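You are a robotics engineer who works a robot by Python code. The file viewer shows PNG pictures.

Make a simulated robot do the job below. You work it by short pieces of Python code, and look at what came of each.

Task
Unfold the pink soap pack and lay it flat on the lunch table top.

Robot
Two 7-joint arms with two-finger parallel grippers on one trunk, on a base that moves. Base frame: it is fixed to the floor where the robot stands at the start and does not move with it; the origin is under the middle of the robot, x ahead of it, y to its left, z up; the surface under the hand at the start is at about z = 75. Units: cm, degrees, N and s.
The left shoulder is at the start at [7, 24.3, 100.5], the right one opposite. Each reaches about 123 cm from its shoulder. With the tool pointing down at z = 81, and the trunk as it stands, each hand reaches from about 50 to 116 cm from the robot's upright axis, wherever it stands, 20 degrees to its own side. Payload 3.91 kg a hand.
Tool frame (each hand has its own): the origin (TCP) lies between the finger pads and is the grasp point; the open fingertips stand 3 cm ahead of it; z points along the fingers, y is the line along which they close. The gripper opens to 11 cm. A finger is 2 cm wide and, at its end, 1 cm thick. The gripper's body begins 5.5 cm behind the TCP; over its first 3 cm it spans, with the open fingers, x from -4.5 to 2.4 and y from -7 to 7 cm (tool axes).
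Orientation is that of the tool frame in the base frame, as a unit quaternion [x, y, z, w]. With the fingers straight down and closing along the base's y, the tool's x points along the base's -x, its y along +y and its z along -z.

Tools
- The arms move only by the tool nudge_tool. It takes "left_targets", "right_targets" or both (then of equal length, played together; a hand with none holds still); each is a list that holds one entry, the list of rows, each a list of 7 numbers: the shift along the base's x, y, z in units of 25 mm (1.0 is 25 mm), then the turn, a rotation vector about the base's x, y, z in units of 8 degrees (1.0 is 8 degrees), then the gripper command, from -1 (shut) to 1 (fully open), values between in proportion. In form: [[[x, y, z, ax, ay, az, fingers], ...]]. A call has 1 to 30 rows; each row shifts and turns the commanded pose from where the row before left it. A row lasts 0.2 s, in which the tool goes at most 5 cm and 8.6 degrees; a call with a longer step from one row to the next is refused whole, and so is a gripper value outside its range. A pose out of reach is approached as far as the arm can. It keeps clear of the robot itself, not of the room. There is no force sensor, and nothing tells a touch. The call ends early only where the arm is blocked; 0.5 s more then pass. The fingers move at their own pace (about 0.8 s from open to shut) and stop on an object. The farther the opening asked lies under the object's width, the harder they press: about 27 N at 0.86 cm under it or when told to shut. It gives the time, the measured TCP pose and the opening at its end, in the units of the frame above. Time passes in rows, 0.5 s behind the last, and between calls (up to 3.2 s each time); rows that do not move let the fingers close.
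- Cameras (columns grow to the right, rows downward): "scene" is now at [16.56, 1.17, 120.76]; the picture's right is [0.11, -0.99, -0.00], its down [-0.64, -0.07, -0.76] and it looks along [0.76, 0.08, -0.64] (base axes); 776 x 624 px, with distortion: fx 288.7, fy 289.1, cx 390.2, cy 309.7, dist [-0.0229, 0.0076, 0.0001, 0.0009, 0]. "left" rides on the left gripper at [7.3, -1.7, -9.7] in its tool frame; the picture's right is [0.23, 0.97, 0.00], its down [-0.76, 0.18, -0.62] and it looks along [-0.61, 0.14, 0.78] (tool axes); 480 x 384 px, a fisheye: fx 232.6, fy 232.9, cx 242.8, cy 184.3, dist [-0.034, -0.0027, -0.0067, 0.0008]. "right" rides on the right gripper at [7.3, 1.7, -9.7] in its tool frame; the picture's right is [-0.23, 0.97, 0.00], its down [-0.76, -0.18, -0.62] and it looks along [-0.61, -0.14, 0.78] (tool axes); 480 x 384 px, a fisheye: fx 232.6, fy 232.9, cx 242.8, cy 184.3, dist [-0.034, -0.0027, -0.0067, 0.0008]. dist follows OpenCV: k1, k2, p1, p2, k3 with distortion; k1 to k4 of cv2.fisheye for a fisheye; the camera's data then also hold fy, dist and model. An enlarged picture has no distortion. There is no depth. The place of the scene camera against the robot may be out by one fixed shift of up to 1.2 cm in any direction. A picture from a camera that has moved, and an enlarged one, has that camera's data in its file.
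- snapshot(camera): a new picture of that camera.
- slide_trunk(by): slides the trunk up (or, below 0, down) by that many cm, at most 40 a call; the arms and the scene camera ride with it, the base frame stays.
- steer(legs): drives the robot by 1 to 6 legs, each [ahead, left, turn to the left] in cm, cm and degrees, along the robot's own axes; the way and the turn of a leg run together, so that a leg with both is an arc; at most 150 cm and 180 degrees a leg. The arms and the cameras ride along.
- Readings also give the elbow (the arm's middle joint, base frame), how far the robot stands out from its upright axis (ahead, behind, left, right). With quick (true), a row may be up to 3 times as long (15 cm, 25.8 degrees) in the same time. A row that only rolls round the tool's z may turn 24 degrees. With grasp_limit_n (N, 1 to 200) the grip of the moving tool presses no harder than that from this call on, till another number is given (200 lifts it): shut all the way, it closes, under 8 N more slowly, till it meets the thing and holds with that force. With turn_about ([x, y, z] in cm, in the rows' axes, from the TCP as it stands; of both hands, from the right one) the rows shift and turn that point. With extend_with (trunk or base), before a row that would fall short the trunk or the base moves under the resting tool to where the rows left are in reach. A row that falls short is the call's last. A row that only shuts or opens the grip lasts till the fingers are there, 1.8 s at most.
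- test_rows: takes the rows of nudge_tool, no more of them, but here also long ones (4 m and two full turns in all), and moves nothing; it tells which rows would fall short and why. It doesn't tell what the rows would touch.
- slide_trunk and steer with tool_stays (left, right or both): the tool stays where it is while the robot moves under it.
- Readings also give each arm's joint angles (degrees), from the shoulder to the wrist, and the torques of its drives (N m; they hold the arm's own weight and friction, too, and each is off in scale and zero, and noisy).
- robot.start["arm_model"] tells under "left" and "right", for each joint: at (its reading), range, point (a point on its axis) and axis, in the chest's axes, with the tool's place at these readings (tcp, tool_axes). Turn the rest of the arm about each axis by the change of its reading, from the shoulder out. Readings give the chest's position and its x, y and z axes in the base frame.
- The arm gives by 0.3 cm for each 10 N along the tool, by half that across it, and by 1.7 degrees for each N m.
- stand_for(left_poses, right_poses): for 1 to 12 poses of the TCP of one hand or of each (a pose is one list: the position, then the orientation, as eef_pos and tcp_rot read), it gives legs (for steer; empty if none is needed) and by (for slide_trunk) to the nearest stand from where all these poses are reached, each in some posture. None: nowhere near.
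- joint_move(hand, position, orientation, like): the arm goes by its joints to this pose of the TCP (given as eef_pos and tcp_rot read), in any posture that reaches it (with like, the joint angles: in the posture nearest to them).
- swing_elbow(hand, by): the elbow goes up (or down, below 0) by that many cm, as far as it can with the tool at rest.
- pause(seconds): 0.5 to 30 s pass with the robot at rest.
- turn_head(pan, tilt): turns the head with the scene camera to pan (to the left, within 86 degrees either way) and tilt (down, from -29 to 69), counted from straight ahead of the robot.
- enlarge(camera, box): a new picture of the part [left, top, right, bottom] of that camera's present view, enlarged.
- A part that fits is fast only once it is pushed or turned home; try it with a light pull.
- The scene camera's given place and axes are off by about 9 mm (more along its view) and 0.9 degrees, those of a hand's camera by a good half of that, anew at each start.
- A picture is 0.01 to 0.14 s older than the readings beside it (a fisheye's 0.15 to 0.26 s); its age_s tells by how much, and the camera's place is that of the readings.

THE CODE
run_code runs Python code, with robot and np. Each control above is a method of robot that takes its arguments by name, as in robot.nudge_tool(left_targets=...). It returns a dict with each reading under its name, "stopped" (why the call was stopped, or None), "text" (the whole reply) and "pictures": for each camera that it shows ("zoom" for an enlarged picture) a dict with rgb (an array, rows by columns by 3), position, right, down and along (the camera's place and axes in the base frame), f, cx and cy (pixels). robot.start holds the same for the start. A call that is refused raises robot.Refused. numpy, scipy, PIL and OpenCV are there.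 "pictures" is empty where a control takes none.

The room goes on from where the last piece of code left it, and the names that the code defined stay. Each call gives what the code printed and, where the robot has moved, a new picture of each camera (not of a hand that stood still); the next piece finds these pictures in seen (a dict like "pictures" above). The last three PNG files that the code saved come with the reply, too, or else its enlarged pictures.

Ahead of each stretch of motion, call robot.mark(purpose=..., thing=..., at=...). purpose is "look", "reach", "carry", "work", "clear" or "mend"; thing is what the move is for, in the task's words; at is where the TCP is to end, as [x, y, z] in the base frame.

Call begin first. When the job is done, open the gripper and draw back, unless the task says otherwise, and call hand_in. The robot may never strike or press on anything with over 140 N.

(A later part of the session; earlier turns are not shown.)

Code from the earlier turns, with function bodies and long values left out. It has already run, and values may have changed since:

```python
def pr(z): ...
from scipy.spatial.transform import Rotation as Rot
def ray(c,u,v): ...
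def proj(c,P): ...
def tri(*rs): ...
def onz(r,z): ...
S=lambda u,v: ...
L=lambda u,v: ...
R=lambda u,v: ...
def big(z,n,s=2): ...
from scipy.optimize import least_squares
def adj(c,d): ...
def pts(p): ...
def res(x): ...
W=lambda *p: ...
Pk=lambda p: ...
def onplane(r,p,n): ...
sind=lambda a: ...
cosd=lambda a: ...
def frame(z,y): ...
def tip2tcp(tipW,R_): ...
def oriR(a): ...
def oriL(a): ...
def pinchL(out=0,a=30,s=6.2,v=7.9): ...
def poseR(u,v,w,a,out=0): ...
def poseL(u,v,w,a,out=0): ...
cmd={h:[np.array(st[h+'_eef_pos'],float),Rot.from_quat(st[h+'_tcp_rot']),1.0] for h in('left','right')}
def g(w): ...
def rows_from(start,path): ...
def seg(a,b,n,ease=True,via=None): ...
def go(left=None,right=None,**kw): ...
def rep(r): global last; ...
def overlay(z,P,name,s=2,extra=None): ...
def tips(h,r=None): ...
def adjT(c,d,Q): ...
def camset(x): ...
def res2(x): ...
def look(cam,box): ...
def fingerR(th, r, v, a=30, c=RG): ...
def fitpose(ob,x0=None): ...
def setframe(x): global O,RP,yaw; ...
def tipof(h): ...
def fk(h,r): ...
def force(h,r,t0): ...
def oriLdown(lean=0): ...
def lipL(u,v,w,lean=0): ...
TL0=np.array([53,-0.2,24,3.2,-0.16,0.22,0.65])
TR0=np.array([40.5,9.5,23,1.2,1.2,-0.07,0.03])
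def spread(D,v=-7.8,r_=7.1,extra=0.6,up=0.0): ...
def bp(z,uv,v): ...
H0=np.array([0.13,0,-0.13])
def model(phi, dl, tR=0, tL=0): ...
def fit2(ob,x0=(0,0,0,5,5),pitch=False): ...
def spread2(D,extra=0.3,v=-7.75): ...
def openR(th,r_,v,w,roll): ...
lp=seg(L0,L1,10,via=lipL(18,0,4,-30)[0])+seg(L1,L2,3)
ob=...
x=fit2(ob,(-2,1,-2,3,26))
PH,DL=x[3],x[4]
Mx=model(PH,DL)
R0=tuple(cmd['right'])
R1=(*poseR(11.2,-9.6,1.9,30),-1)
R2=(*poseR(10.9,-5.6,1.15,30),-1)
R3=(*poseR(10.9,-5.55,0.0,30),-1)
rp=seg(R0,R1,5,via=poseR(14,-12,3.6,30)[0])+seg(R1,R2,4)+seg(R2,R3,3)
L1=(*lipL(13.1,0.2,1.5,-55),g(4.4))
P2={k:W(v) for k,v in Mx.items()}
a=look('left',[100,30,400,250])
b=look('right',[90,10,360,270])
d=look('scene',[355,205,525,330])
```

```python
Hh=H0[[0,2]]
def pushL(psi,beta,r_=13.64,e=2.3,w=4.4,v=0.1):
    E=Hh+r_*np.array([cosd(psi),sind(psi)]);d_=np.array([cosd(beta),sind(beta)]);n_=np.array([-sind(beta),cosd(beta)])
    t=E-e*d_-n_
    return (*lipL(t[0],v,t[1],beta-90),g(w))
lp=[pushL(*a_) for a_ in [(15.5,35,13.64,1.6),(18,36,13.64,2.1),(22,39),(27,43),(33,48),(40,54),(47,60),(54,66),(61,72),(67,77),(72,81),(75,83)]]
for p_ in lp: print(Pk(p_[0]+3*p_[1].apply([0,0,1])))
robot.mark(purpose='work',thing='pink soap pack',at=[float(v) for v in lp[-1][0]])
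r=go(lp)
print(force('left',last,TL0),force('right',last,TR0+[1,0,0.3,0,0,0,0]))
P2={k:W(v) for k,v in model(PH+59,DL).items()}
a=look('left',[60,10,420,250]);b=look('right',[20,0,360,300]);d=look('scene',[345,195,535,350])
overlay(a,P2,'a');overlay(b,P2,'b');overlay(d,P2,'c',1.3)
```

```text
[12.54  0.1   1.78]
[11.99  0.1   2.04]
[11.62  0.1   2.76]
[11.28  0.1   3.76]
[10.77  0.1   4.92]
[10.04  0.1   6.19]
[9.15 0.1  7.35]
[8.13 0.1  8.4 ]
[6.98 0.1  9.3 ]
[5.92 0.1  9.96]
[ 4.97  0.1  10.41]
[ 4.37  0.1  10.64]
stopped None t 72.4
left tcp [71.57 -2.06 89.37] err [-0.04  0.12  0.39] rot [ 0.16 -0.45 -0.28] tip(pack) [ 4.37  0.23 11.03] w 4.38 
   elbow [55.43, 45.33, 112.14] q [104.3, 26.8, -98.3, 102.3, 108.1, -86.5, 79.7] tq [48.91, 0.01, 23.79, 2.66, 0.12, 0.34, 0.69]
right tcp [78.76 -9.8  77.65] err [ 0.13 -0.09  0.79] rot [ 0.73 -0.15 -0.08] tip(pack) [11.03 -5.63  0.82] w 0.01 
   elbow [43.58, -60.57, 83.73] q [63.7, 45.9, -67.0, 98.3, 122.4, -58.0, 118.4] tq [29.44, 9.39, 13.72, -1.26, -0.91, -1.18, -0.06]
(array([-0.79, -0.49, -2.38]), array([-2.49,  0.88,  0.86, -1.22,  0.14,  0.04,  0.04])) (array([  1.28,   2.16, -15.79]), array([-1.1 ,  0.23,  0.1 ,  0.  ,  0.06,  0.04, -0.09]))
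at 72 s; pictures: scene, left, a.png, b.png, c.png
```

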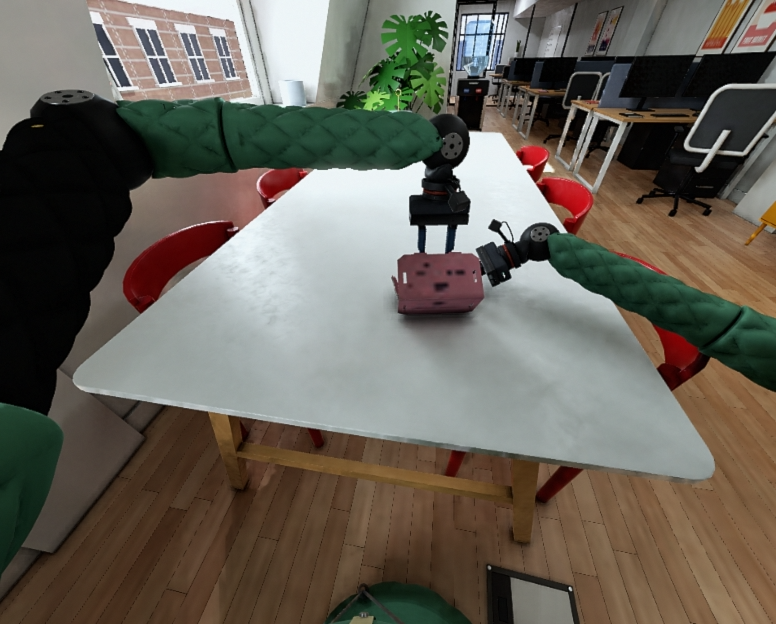

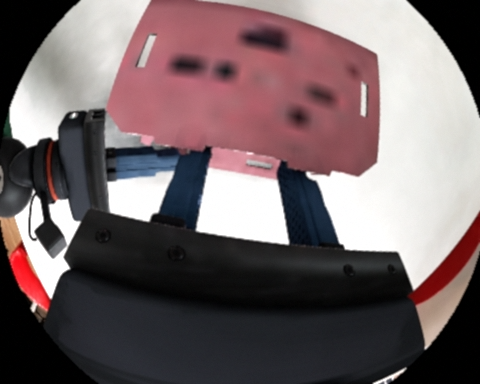

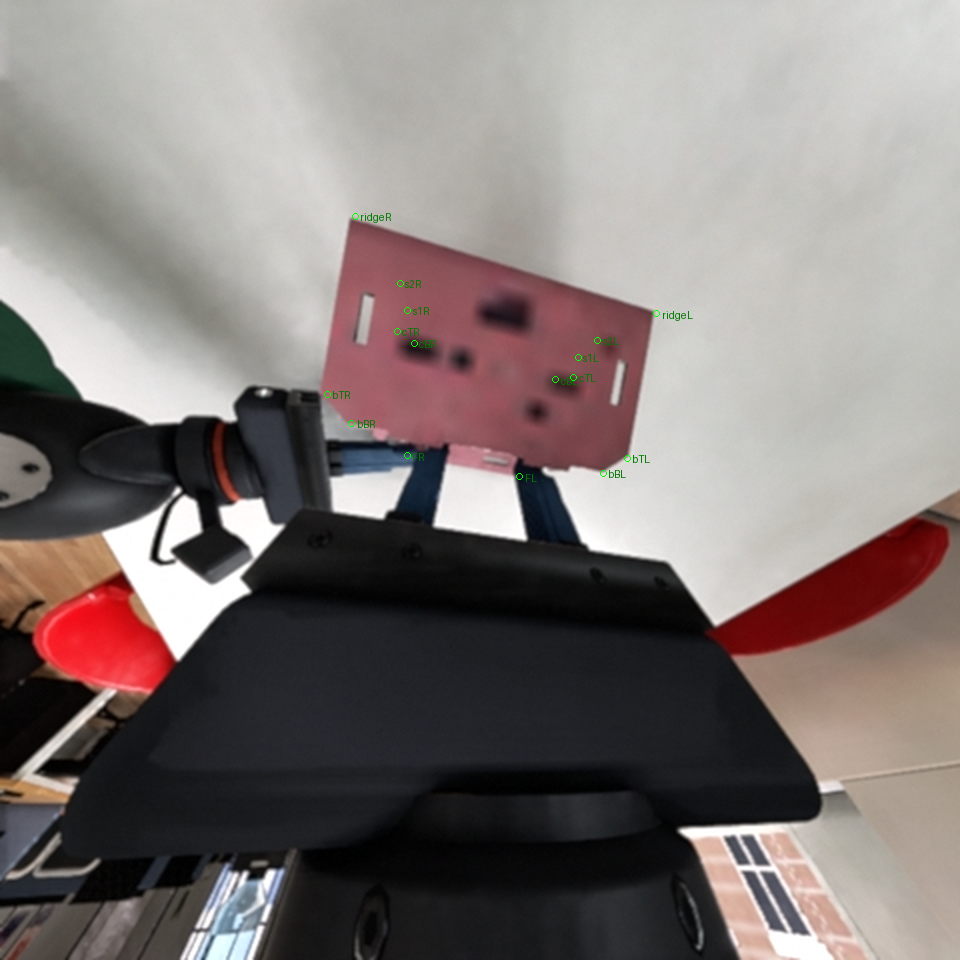

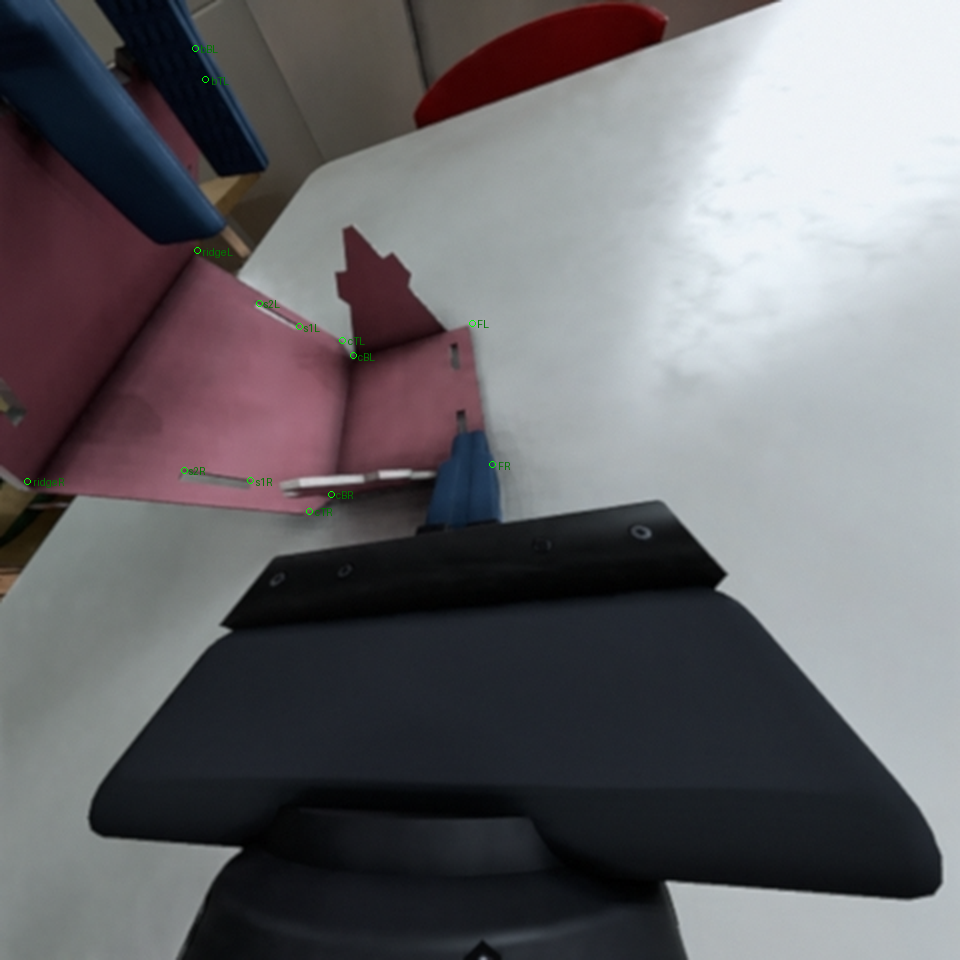

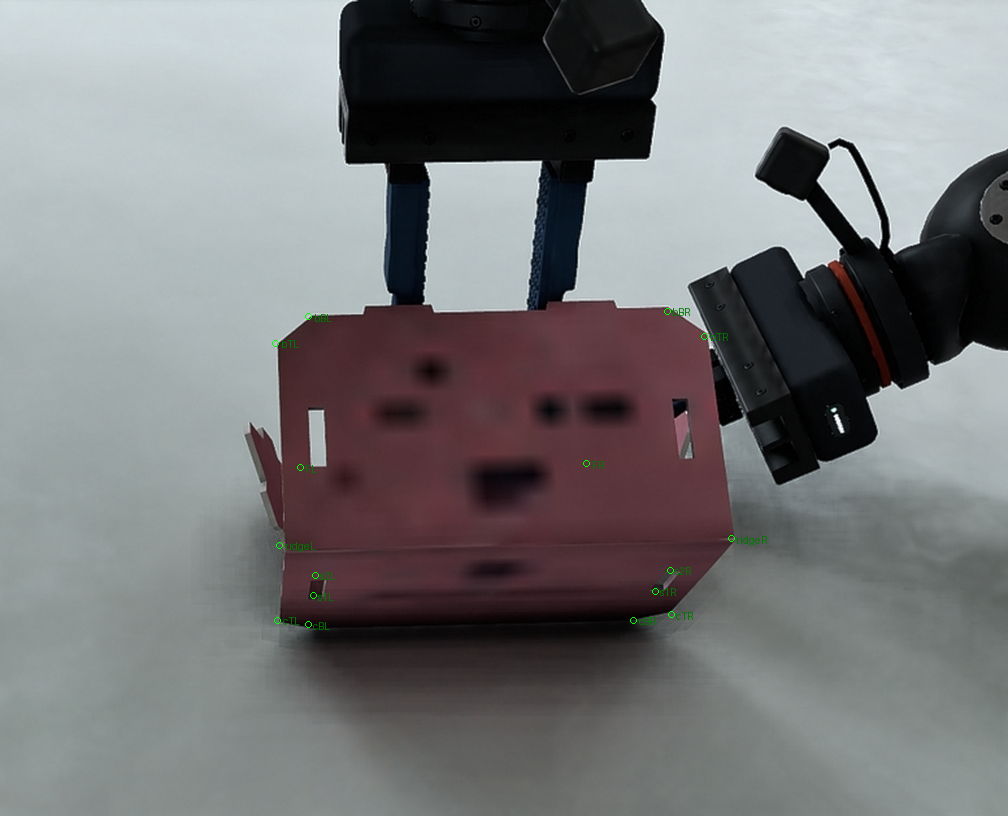

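```python
lp=[pushL(*a_) for a_ in [(79,86),(86,89),(94,90),(102,90),(110,90),(118,90),(125,90),(132,90)]]
PV=np.array([-9.79,-0.13])
def ridgeL(th,r_=7.2,dz=0):
    t=PV+r_*np.array([cosd(th),sind(th)])+0.15*np.array([sind(th),-cosd(th)])+[0.95,dz]
    return (*lipL(t[0],0.1,t[1]),g(4.4))
lp+=[ridgeL(th,r_) for th,r_ in [(96,7.3),(108,7.2),(120,7.1),(132,7),(144,7),(155,7),(164,7),(171,7),(176,7),(180,7)]]+[ridgeL(180,7,-0.6)]
for p_ in lp: print(Pk(p_[0]+3*p_[1].apply([0,0,1])))
print(lp[-1][0]);t=robot.test_rows(left_targets=[rows_from(cmd['left'],lp)])['text'];print(t)
if 'every row' in t:
    robot.mark(purpose='work',thing='pink soap pack',at=[float(v) for v in lp[-1][0]])
    r=go(lp)
    print(force('right',last,TR0+[1,0,0.3,0,0,0,0]))
    P2={k:W(v) for k,v in model(120.1,118.5).items()}
    b=look('right',[20,0,360,300]);d=look('scene',[335,215,555,405])
    overlay(b,P2,'b');overlay(d,P2,'c',1.3)
```

```text
[ 3.57  0.1  10.9 ]
[ 2.04  0.1  11.16]
[ 0.18  0.1  11.18]
[-1.71  0.1  10.91]
[-3.54  0.1  10.39]
[-5.27  0.1   9.61]
[-6.69  0.1   8.74]
[-8.    0.1   7.71]
[-9.45  0.1   7.15]
[-10.92   0.1    6.76]
[-12.26   0.1    6.09]
[-13.41   0.1    5.17]
[-14.41   0.1    4.11]
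[-15.12   0.1    2.96]
[-15.53   0.1    1.94]
[-15.73   0.1    1.11]
[-15.81   0.1    0.51]
[-15.84   0.1    0.02]
[-15.84   0.1   -0.58]
[51.15 -4.42 77.78]
every row is in reach
stopped None t 76.5
left tcp [50.99 -4.42 78.35] err [-0.16  0.    0.57] rot [ 0.01 -0.11 -0.05] tip(pack) [-16.     0.12  -0.01] w 4.37 
   elbow [56.69, 43.94, 109.72] q [101.8, 25.1, -104.7, 128.8, 91.7, -76.0, 108.2] tq [37.82, -1.65, 17.93, 6.29, -0.37, 0.89, 0.74]
right tcp [78.76 -9.8  77.66] err [ 0.13 -0.09  0.8 ] rot [ 0.8  -0.22 -0.12] tip(pack) [11.03 -5.63  0.84] w 0.01 
   elbow [43.47, -60.61, 83.93] q [63.6, 45.8, -67.1, 98.1, 122.4, -58.0, 118.2] tq [29.83, 9.1, 13.97, -0.66, -0.87, -1.29, -0.01]
(array([  0.61,   2.26, -15.51]), array([-0.75,  0.09,  0.32,  0.23, -0.01,  0.02, -0.04]))
at 77 s; pictures: scene, left, b.png, c.png
```

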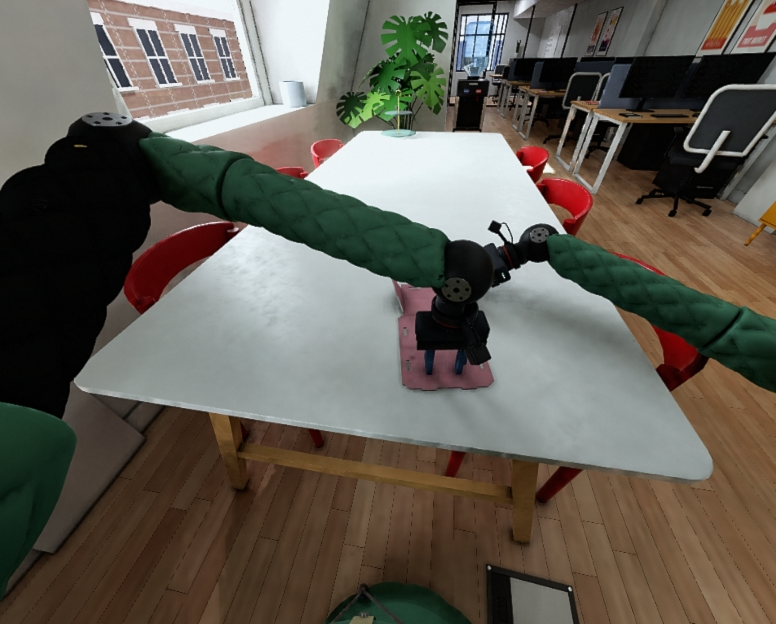

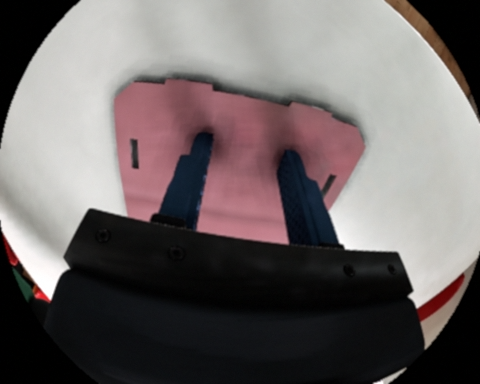

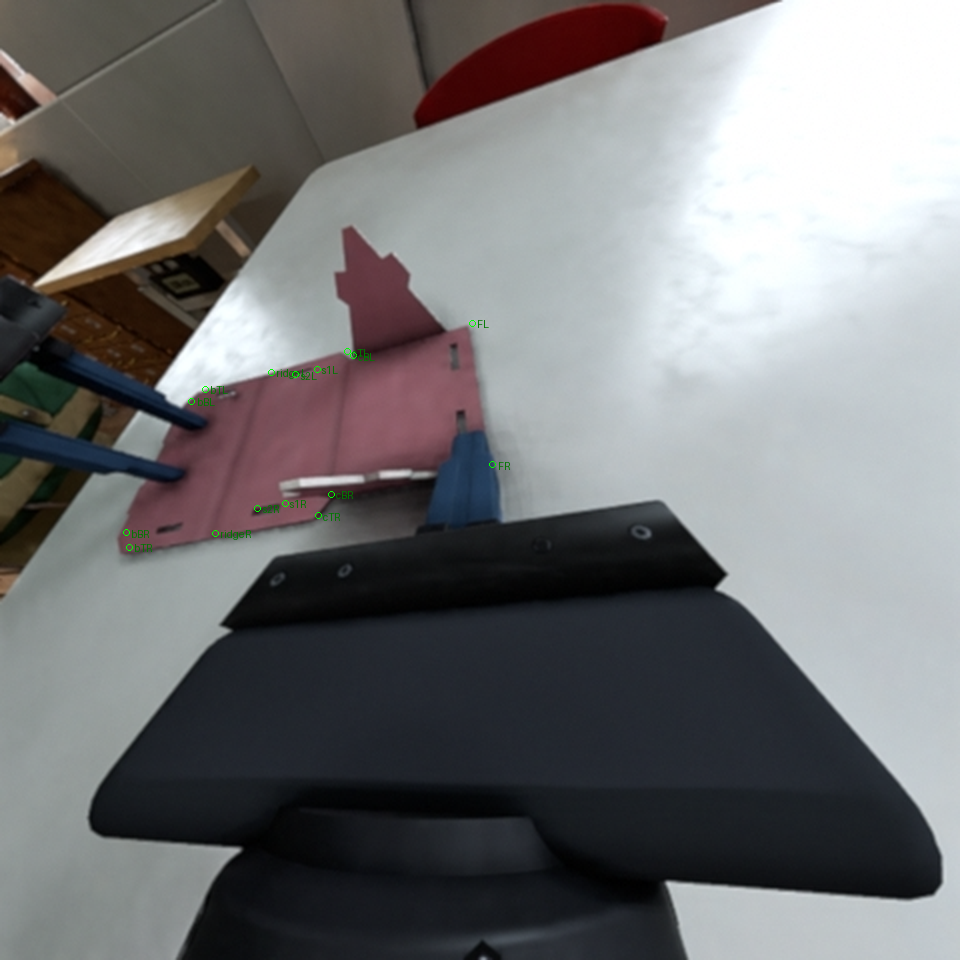

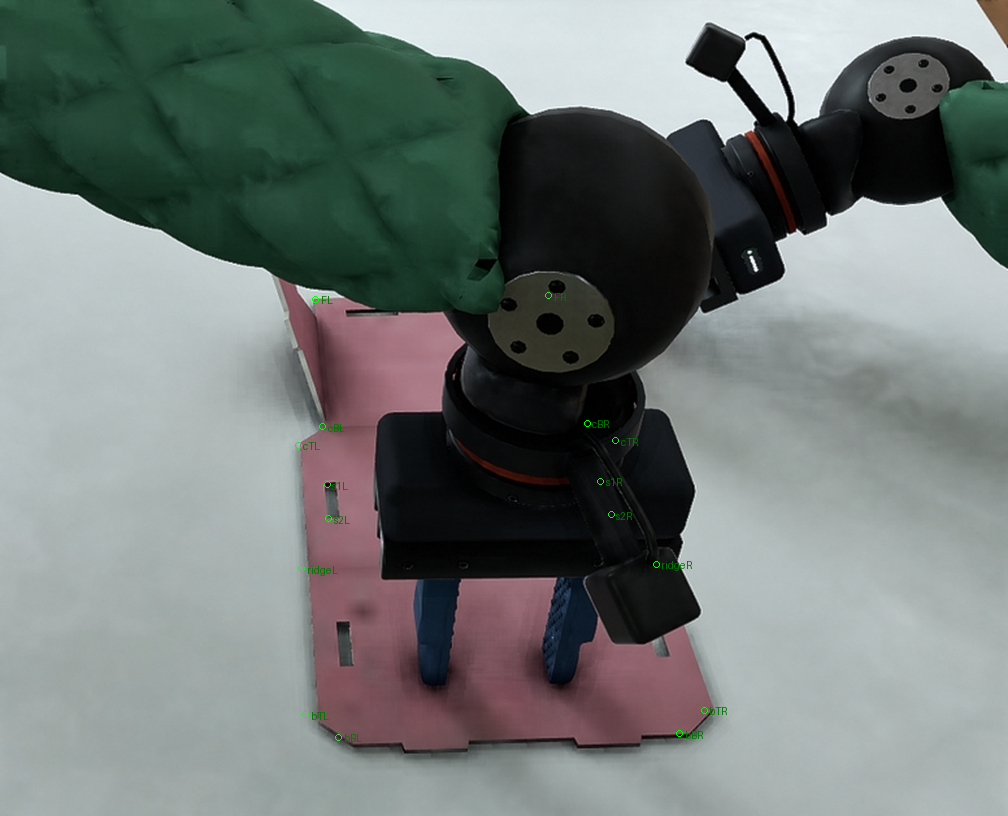

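```python
for uv in ((349,228),(283,487)):
    p_=onplane(ray(b,uv[0]/2,uv[1]/2),(5.1,0,0),(1,0,0));print(p_)
p_=onplane(ray(b,349/2,228/2),(5.1,0,0),(1,0,0));aL=np.degrees(np.arctan2(p_[2]+0.13,p_[1]-6.95));print('left triangle',aL,np.hypot(p_[2]+0.13,p_[1]-6.95))
def triL(th,r_=5.4,gap=0,dz=0,w=4.4):
    t=np.array([6.95,-0.13])+r_*np.array([cosd(th),sind(th)])+(0.15+gap)*np.array([-sind(th),cosd(th)])
    return (*lipL(5.15,t[0]-w/2-0.85,t[1]+dz),g(w))
L0=tuple(cmd['left']);L1=(*lipL(-15.9,0.1,0.8),g(4.4));L2=triL(max(aL,68),gap=1.0)
lp=[(*lipL(-15.85,0.1,0.0),g(4.4)),L1]+seg(L1,L2,10,via=lipL(-14,1,8.5)[0])
robot.mark(purpose='reach',thing='pink soap pack',at=[float(v) for v in L2[0]])
r=go(lp)
a=look('left',[40,0,440,250]);b=look('right',[20,0,360,300]);d=look('scene',[335,215,555,405])
overlay(a,P2,'a');overlay(b,P2,'b');overlay(d,P2,'c',1.3)
```

```text
[5.1  8.57 7.08]
[  5.1  -10.     7.16]
left triangle 77.35405656704293 7.386315379767337
stopped None t 79.4
left tcp [71.6   1.94 83.97] err [-0.    0.24  0.22] rot [ 0.    0.   -0.28] tip(pack) [5.18 4.2  5.61] w 4.4 
   elbow [54.21, 48.74, 110.68] q [103.5, 30.8, -102.7, 107.7, 98.9, -81.1, 81.0] tq [47.44, -1.45, 23.36, 3.28, -0.1, 0.68, 0.43]
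right tcp [78.73 -9.9  77.59] err [ 0.1  -0.19  0.73] rot [ 0.73 -0.15 -0.08] tip(pack) [10.99 -5.73  0.76] w 0.01 
   elbow [43.55, -60.37, 83.71] q [63.6, 45.9, -67.0, 98.2, 122.4, -58.0, 118.3] tq [29.81, 9.28, 13.71, -0.28, -0.82, -1.25, 0.02]
at 79 s; pictures: scene, left, a.png, b.png, c.png
```

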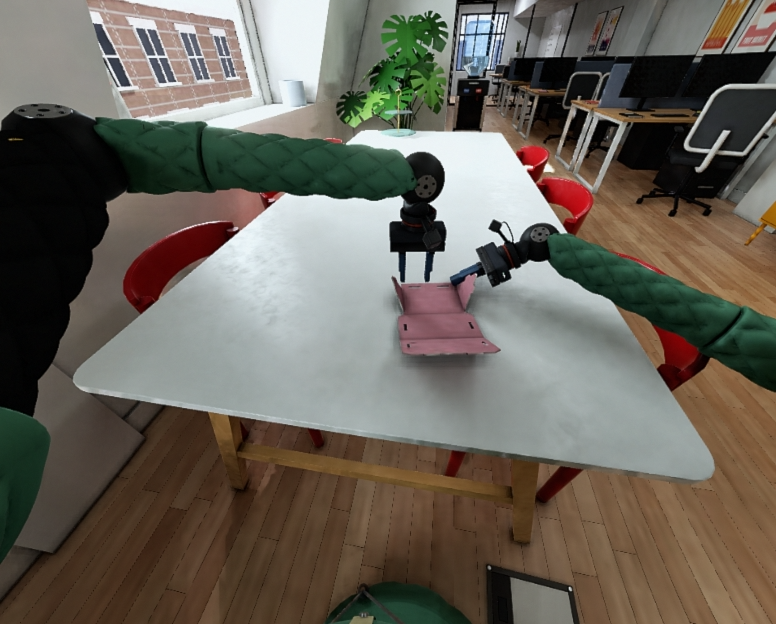

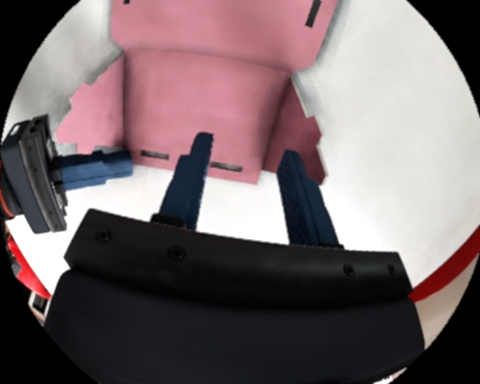

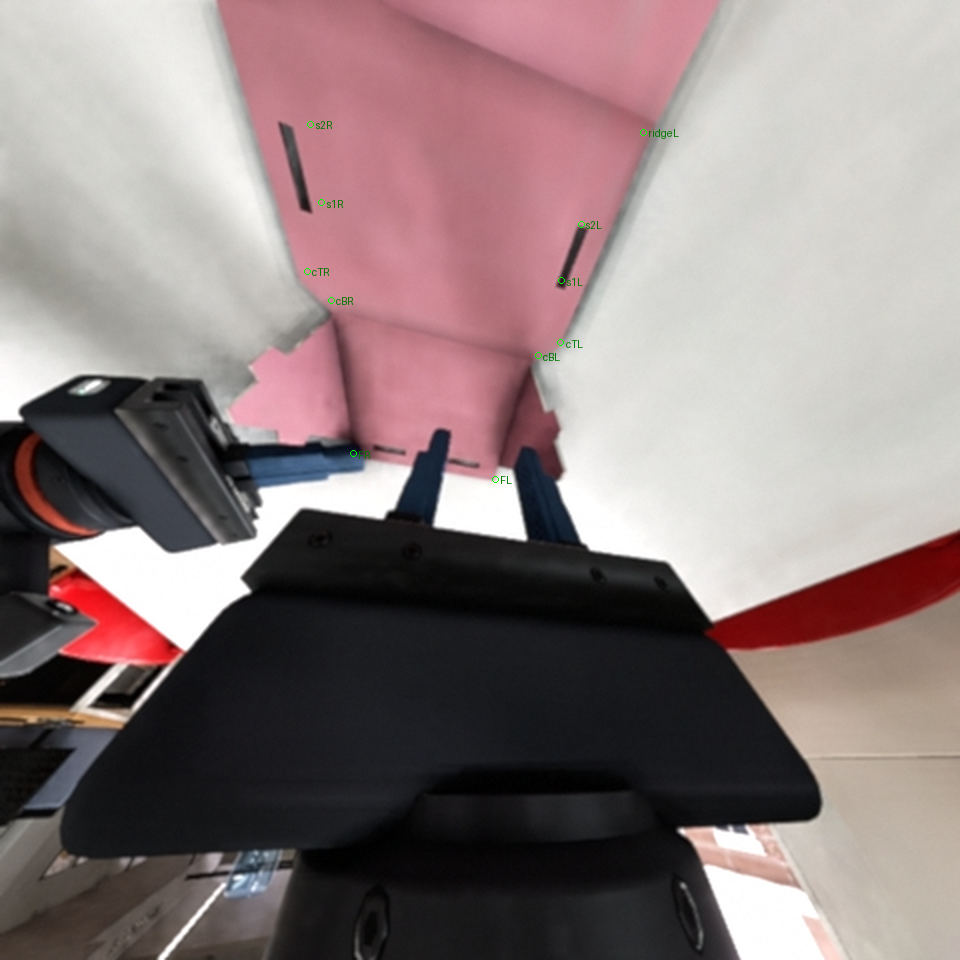

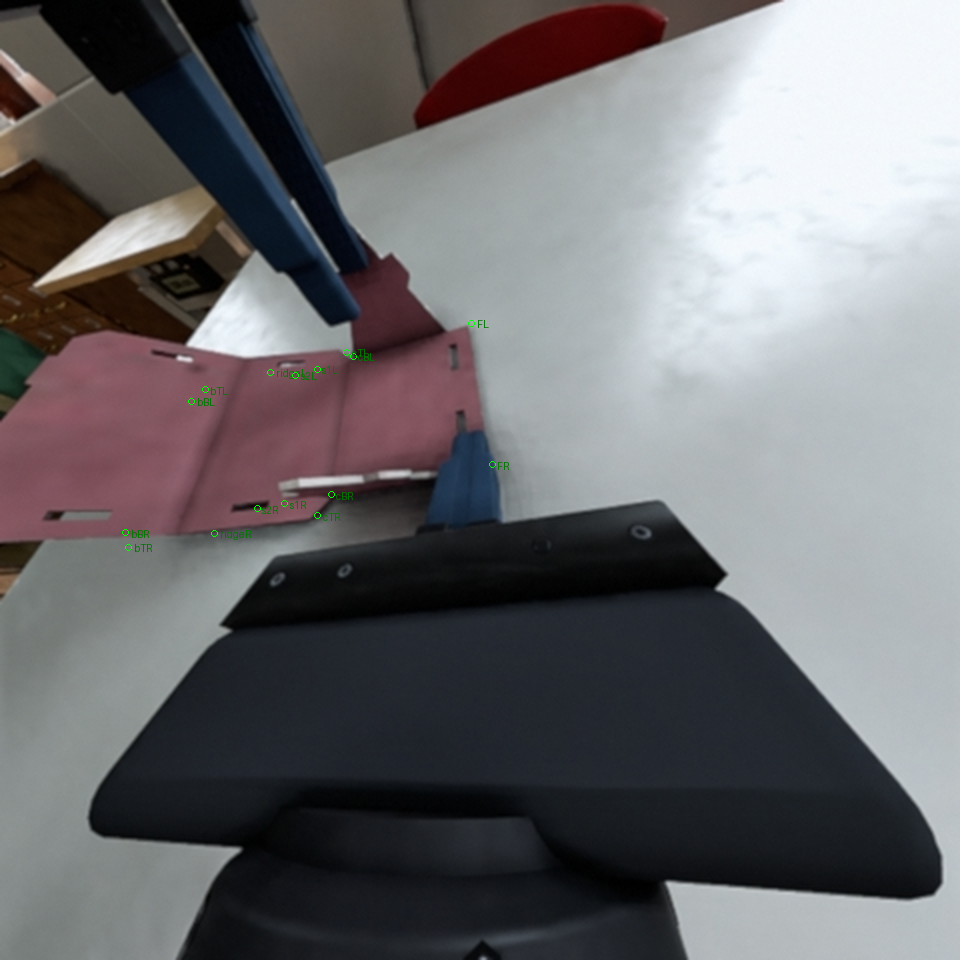

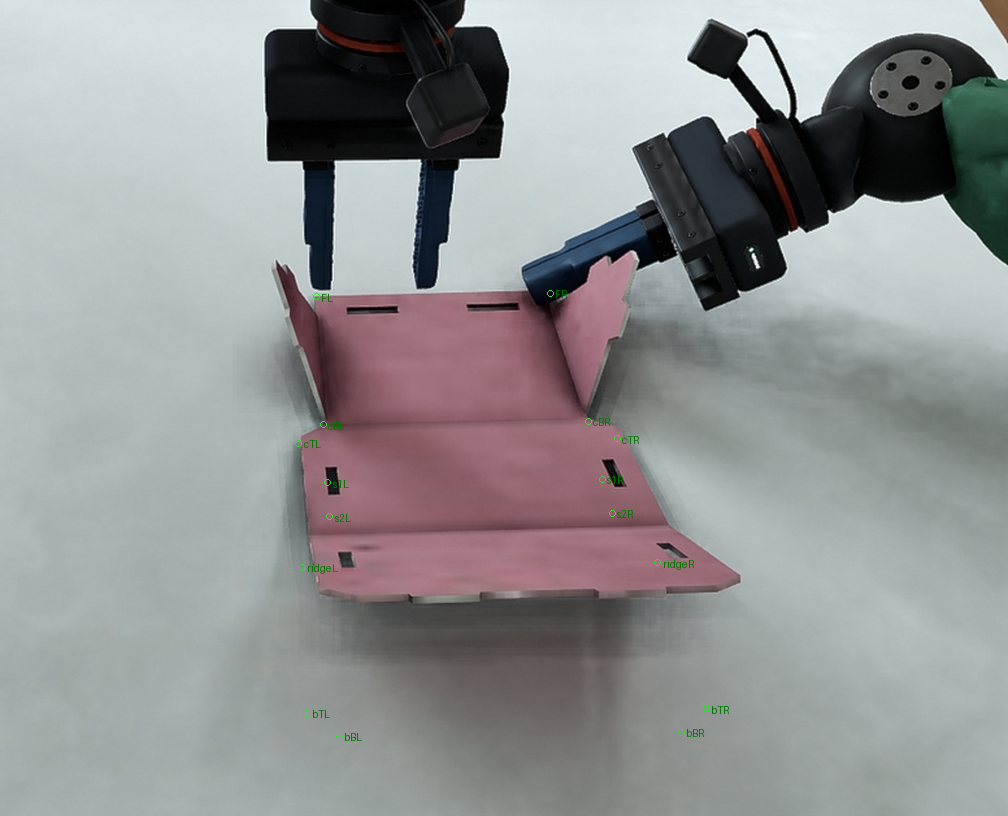

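```python
def flatmodel(a1,a2,aL,aR,H=7.65):
    # inner (upper) face; a1: front panel above the base's plane, a2: back panel against the front one, aL, aR: triangles
    P={}
    def chain(s,v):
        h=np.array([0.13,-0.13]);d=np.array([-cosd(a1),sind(a1)]);n=np.array([sind(a1),cosd(a1)])
        if s>9.92:
            h=h+9.92*d;s-=9.92;d=np.array([-cosd(a1+a2),sind(a1+a2)]);n=np.array([sind(a1+a2),cosd(a1+a2)])
        p=h+s*d+0.13*n;return np.array([p[0],v,p[1]])
    for s,n in((1,'L'),(-1,'R')):
        P['F'+n]=np.array([11.72,s*7.05,0]);P['cB'+n]=chain(0,s*7.05);P['cT'+n]=chain(1.25,s*8.38);P['ridge'+n]=chain(9.92,s*8.38)
        P['bT'+n]=chain(9.92+8.6,s*8.38);P['bB'+n]=chain(9.92+9.75,s*7.05)
        a=aL if s>0 else aR
        P['ap'+n]=np.array([5.11,s*(6.95+H*cosd(a)-0.13*sind(a)),-0.13+H*sind(a)+0.13*cosd(a)])
    return P
def fit3(ob,x0):
    x0=np.array(x0,float)
    def rr(x):
        P=flatmodel(*x[3:8]);Rz=Rot.from_euler('z',x[2],degrees=True);r=[]
        for c,s,n,u,v in ob: r+=list(((proj(c,W(Rz.apply(P[n])+[x[0],x[1],0]))[0]+.5)*s-.5-[u,v])/4)
        return np.r_[r,(x-x0)/100]
    f=least_squares(rr,x0,loss='soft_l1');print('res',np.round(f.fun[:-8]*4));return f.x
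ob=[(d,1.3,'FL',316,296),(d,1.3,'cBL',324,425),(d,1.3,'cBR',586,421),(d,1.3,'ridgeL',310,535),(d,1.3,'ridgeR',667,526),(d,1.3,'bTL',320,588),(d,1.3,'bBL',356,597),(d,1.3,'bTR',740,577),(d,1.3,'bBR',706,588),(d,1.3,'apL',279,261),(d,1.3,'apR',631,252),
(b,2,'ridgeR',178,534),(b,2,'ridgeL',242,358),(b,2,'bTL',108,331),(b,2,'bBL',75,338),(b,2,'apR',283,482),(b,2,'FL',470,326),
(a,2,'apL',559,478),(a,2,'apR',229,414),(a,2,'ridgeL',653,126),(a,2,'FL',496,478)]
x=fit3(ob,[0,0,0,11,24,75,70,7.65]);print(x)
```

```text
res [  1.   2.   3.  -1.   5.  -3.  -1.  -1.   3.  -1.  -3.  -1.  -4.  -2.
   1.   0.  12.  -1.   2.  -1.   5.  -0.   2.  -1.   8.  -1.   5.   1.
   6.   1.   6.  -9.   1.  -2.   5.  -4.  -3.  -1.   8. -16.  -1.   0.]
[ 0.01 -0.19  0.76 10.57 21.5  71.31 70.7   7.71]
at 79 s; pictures: none, as the robot has not moved
```

```python
setframe([x[0],x[1],0,0,0,x[2]])
lp=[triL(th) for th in (72,62,50,38,26,16,8,3,0)]+[triL(0,dz=-0.6),triL(0,dz=-1.2)]
for p_ in lp: print(Pk(p_[0]+3*p_[1].apply([0,0,1])))
robot.mark(purpose='work',thing='pink soap pack',at=[float(v) for v in lp[-1][0]])
r=go(lp+[lp[-1]]*10)
print(force('left',last,np.array([47.4,-1,23.4,3.3,-0.1,0.68,0.43])))
a=look('left',[60,20,420,250]);d=look('scene',[335,215,555,405])
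P2={k:W(v) for k,v in flatmodel(10.6,21.5,0,71).items()}
overlay(a,P2,'a');overlay(d,P2,'c',1.3)
```

```text
frame [66.95 -2.98 75.36] 7.00487002372725
[5.15 5.43 5.05]
[5.15 6.3  4.71]
[5.15 7.26 4.1 ]
[5.15 8.06 3.31]
[5.15 8.69 2.37]
[5.15 9.05 1.5 ]
[5.15 9.23 0.77]
[5.15 9.28 0.3 ]
[5.15 9.3  0.02]
[ 5.15  9.3  -0.58]
[ 5.15  9.3  -1.18]
stopped None t 83.6
left tcp [70.86  7.03 78.33] err [-0.06  0.15  1.15] rot [ 0.01 -0.11 -0.01] tip(pack) [ 5.11  9.46 -0.03] w 4.37 
   elbow [52.56, 52.75, 107.63] q [100.1, 35.7, -105.3, 110.5, 94.0, -78.3, 80.3] tq [33.95, -1.85, 12.86, 5.04, -0.53, 0.74, 0.6]
right tcp [78.7 -9.9 77.6] err [ 0.07 -0.19  0.74] rot [ 0.73 -0.15 -0.08] tip(pack) [10.87 -5.68  0.77] w 0.01 
   elbow [43.77, -60.69, 83.85] q [63.5, 45.8, -67.0, 97.9, 122.5, -58.1, 118.1] tq [30.81, 9.77, 14.21, -0.54, -0.93, -1.22, 0.06]
(array([  1.67,  -0.32, -21.62]), array([-0.12, -0.38,  0.21,  1.48, -0.17, -0.05,  0.17]))
at 84 s; pictures: scene, left, a.png, c.png
```

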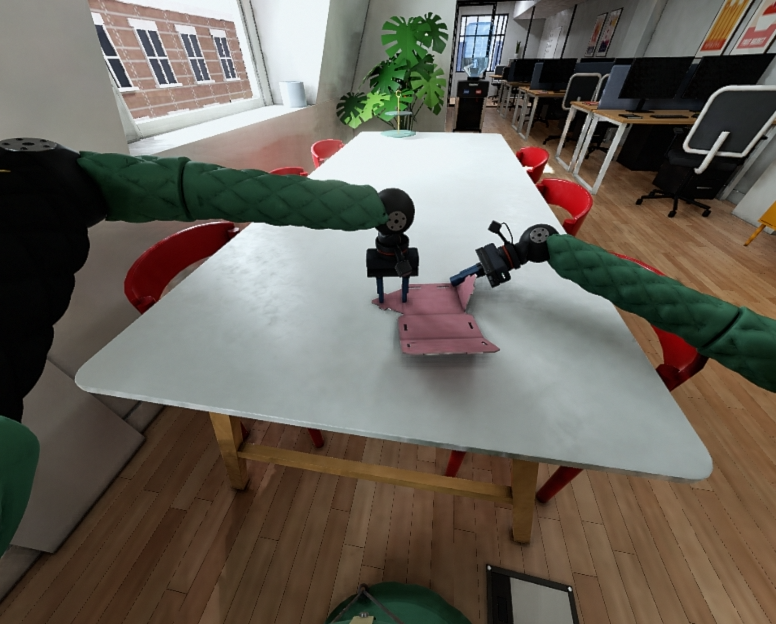

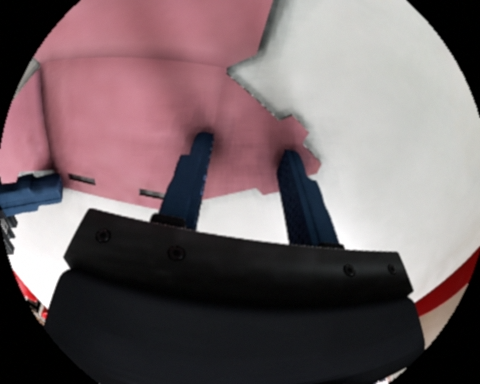

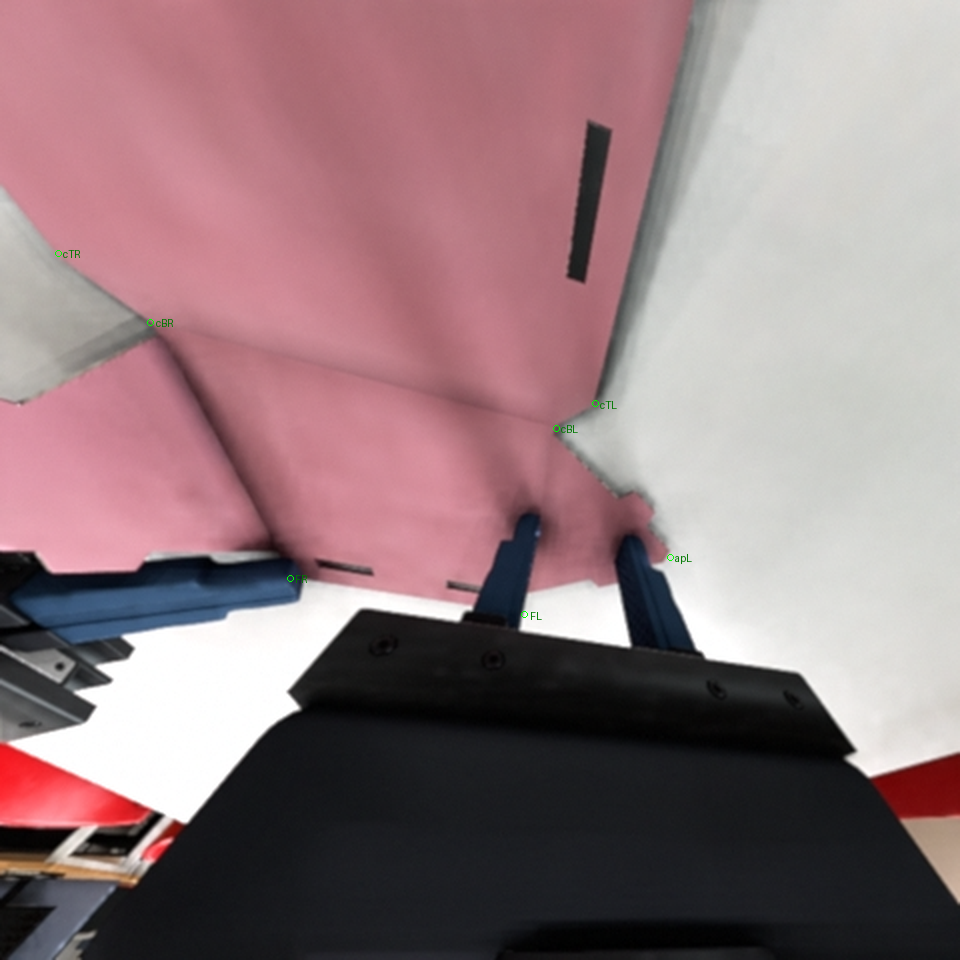

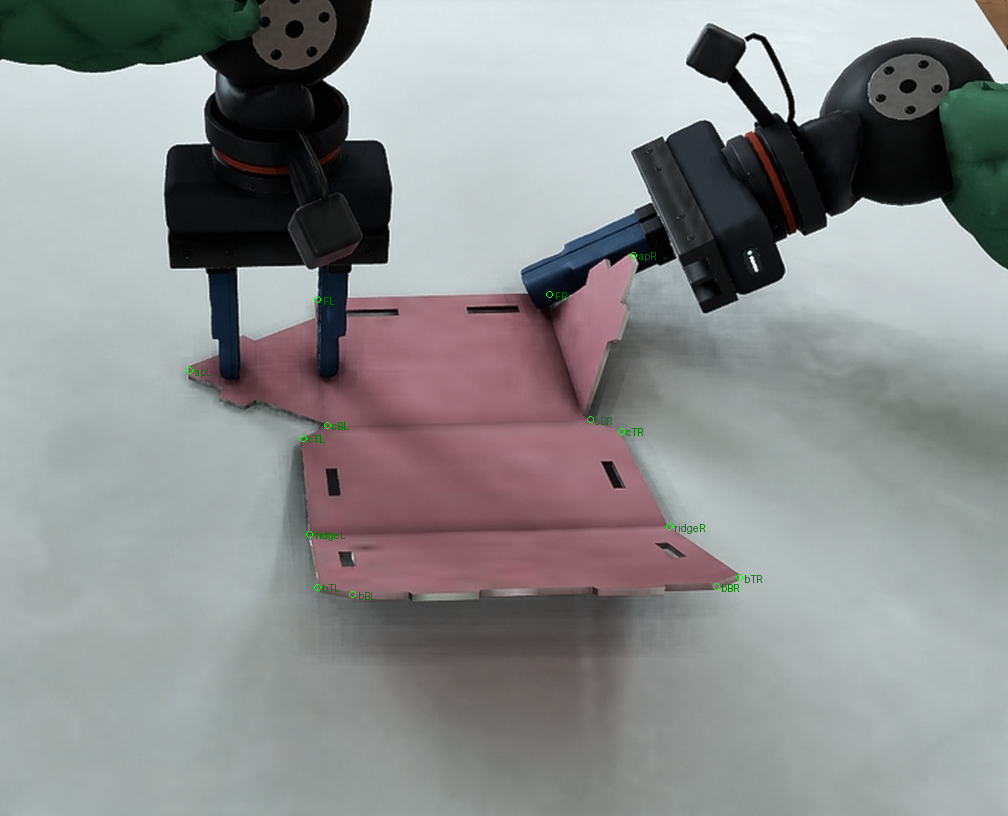

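```python
def triR(th,r_=5.4,gap=0,dz=0,a=65):
    t=np.array([6.95,-0.13])+r_*np.array([cosd(th),sind(th)])+(0.15+gap)*np.array([-sind(th),cosd(th)])
    return (*poseR(5.15,-(t[0]-0.9*sind(a)),t[1]+0.9*cosd(a)+dz,a),-1)
R0=tuple(cmd['right']);R1=(*poseR(10.9,-5.55,1.4,30),-1);R2=(*poseR(10.6,-5.2,5.0,60),-1);R3=triR(71,gap=0.9)
rp=[(*poseR(10.9,-5.55,0.7,30),-1),R1]+seg(R1,R2,5,ease=False)+seg(R2,R3,4,via=poseR(6.5,-5.0,5.8,65)[0])
rp+=[triR(th) for th in (68,58,46,34,23,14,7,2)]+[triR(0,dz=-0.3),triR(0,dz=-0.6)]
for p_ in rp: print(Pk(p_[0]+3*p_[1].apply([0,0,1])))
print(np.abs(np.array(rows_from(cmd['right'],rp))).max(0))
t=robot.test_rows(right_targets=[rows_from(cmd['right'],rp)])['text'];print(t)
if 'every row' in t:
    robot.mark(purpose='work',thing='pink soap pack',at=[float(v) for v in rp[-1][0]])
    r=go(right=rp)
    d=look('scene',[335,215,555,405]);P2={k:W(v) for k,v in flatmodel(10.6,21.5,0,0).items()};overlay(d,P2,'c',1.3)
```

```text
[10.9  -5.55  0.7 ]
[10.9  -5.55  1.4 ]
[10.84 -5.43  2.08]
[10.78 -5.34  2.77]
[10.72 -5.27  3.49]
[10.66 -5.23  4.23]
[10.6 -5.2  5. ]
[ 9.05 -5.17  5.31]
[ 7.19 -5.47  5.6 ]
[ 5.81 -6.18  5.72]
[ 5.15 -6.9   5.7 ]
[ 5.15 -8.02  5.31]
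[ 5.15 -8.87  4.91]
[ 5.15 -9.78  4.24]
[  5.15 -10.53   3.39]
[  5.15 -11.05   2.5 ]
[  5.15 -11.34   1.7 ]
[  5.15 -11.48   1.06]
[  5.15 -11.53   0.59]
[  5.15 -11.53   0.1 ]
[  5.15 -11.53  -0.2 ]
[0.73 0.44 0.38 0.74 0.09 0.1  1.  ]
every row is in reach
stopped None t 88.1
left tcp [70.86  7.03 78.33] err [-0.06  0.15  1.15] rot [ 0.01 -0.23 -0.01] tip(pack) [ 5.12  9.46 -0.03] w 4.37 
   elbow [52.45, 53.13, 107.76] q [100.0, 35.7, -105.3, 110.6, 93.8, -78.2, 80.4] tq [33.7, -3.49, 13.44, 5.83, -0.42, 0.74, 0.65]
right tcp [ 73.65 -15.26  78.42] err [ 0.03 -0.2   0.54] rot [-0.05 -0.15  0.02] tip(pack) [  5.16 -11.74   0.34] w 0.01 
   elbow [44.12, -63.32, 94.55] q [79.2, 50.1, -81.0, 108.5, 99.3, -73.4, 138.7] tq [32.19, 4.22, 17.7, -2.45, 0.22, -0.68, -0.01]
at 88 s; pictures: scene, right, c.png
```

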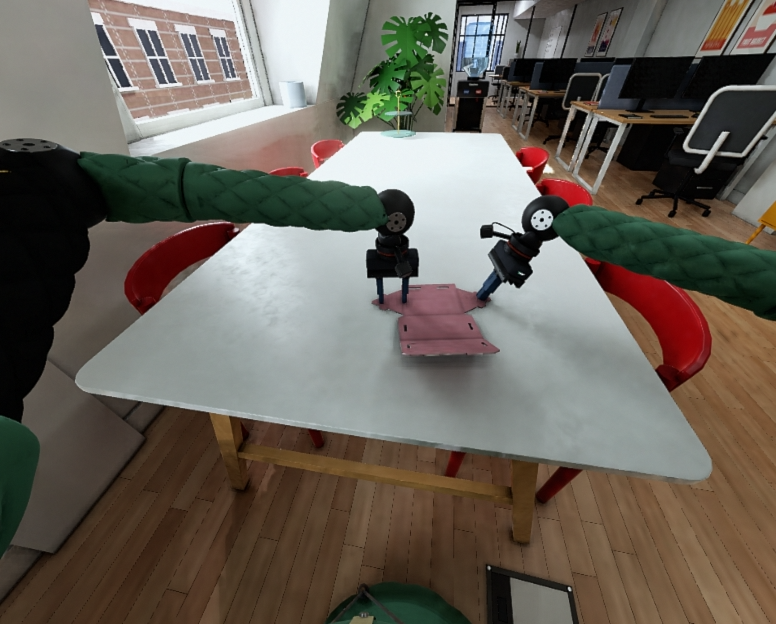

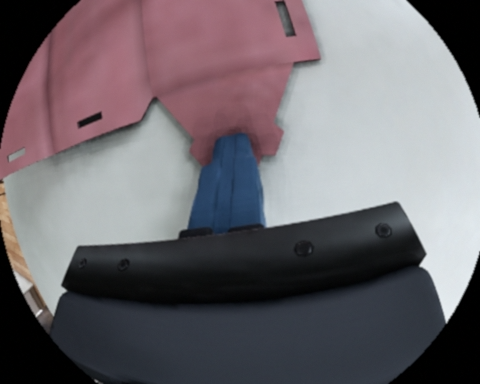

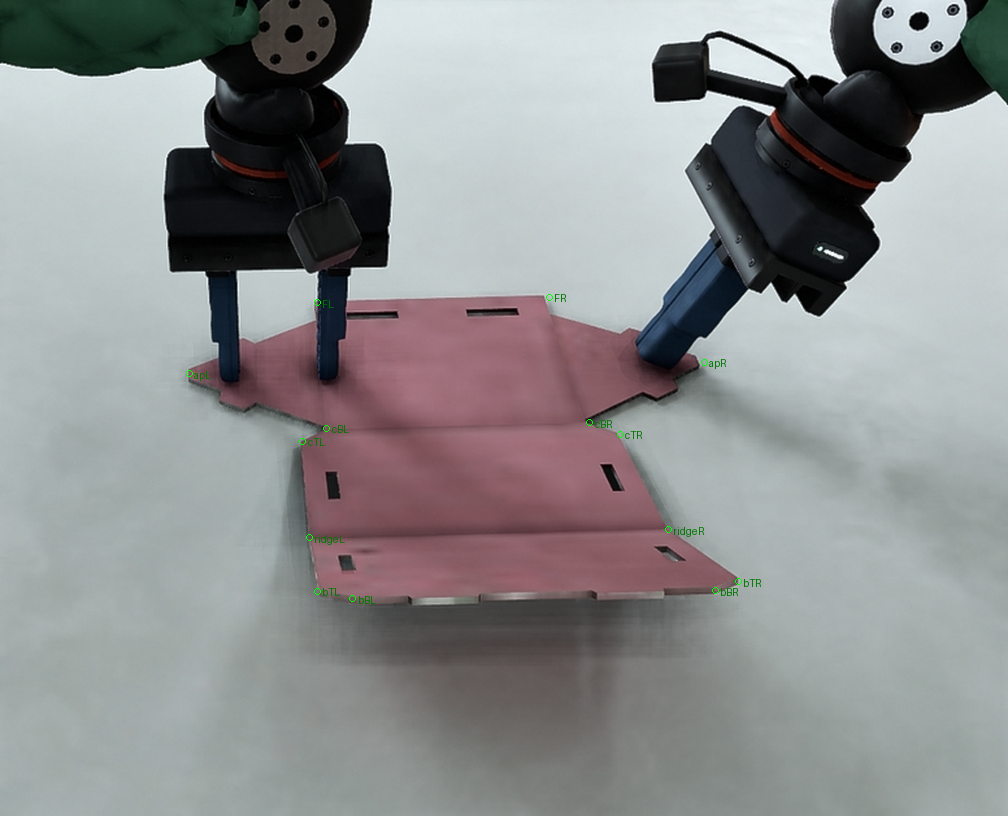

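```python
L0=tuple(cmd['left']);L1=(*lipL(5.15,9.3,0.3),g(4.4));L2=(*lipL(3.0,6.5,5.0),g(4.4))
robot.mark(purpose='clear',thing='pink soap pack',at=[float(v) for v in L2[0]])
r=go([(*lipL(5.15,9.3,-0.4),g(4.4)),L1]+seg(L1,L2,4,via=lipL(5.15,9.0,3.5)[0]))
a=look('left',[60,20,420,250]);b=look('right',[100,0,340,170]);d=look('scene',[335,215,555,405])
overlay(a,P2,'a');overlay(b,P2,'b');overlay(d,P2,'c',1.3)
```

```text
stopped None t 89.9
left tcp [69.1   3.84 83.71] err [-0.03  0.01  0.35] rot [ 0.23  0.01 -0.01] tip(pack) [2.97 6.52 5.35] w 4.38 
   elbow [52.98, 51.27, 110.71] q [103.2, 33.5, -102.6, 111.9, 97.7, -81.1, 83.6] tq [45.3, -1.5, 23.76, 3.59, -0.1, 0.21, 0.62]
right tcp [ 73.65 -15.26  78.41] err [ 0.03 -0.2   0.53] rot [-0.06  0.01  0.05] tip(pack) [  5.15 -11.74   0.33] w 0.01 
   elbow [43.98, -63.51, 94.29] q [79.3, 50.1, -80.9, 108.6, 99.4, -73.4, 138.8] tq [32.81, 4.26, 17.1, -2.97, 0.04, -0.66, 0.01]
at 90 s; pictures: scene, left, a.png, b.png, c.png
```

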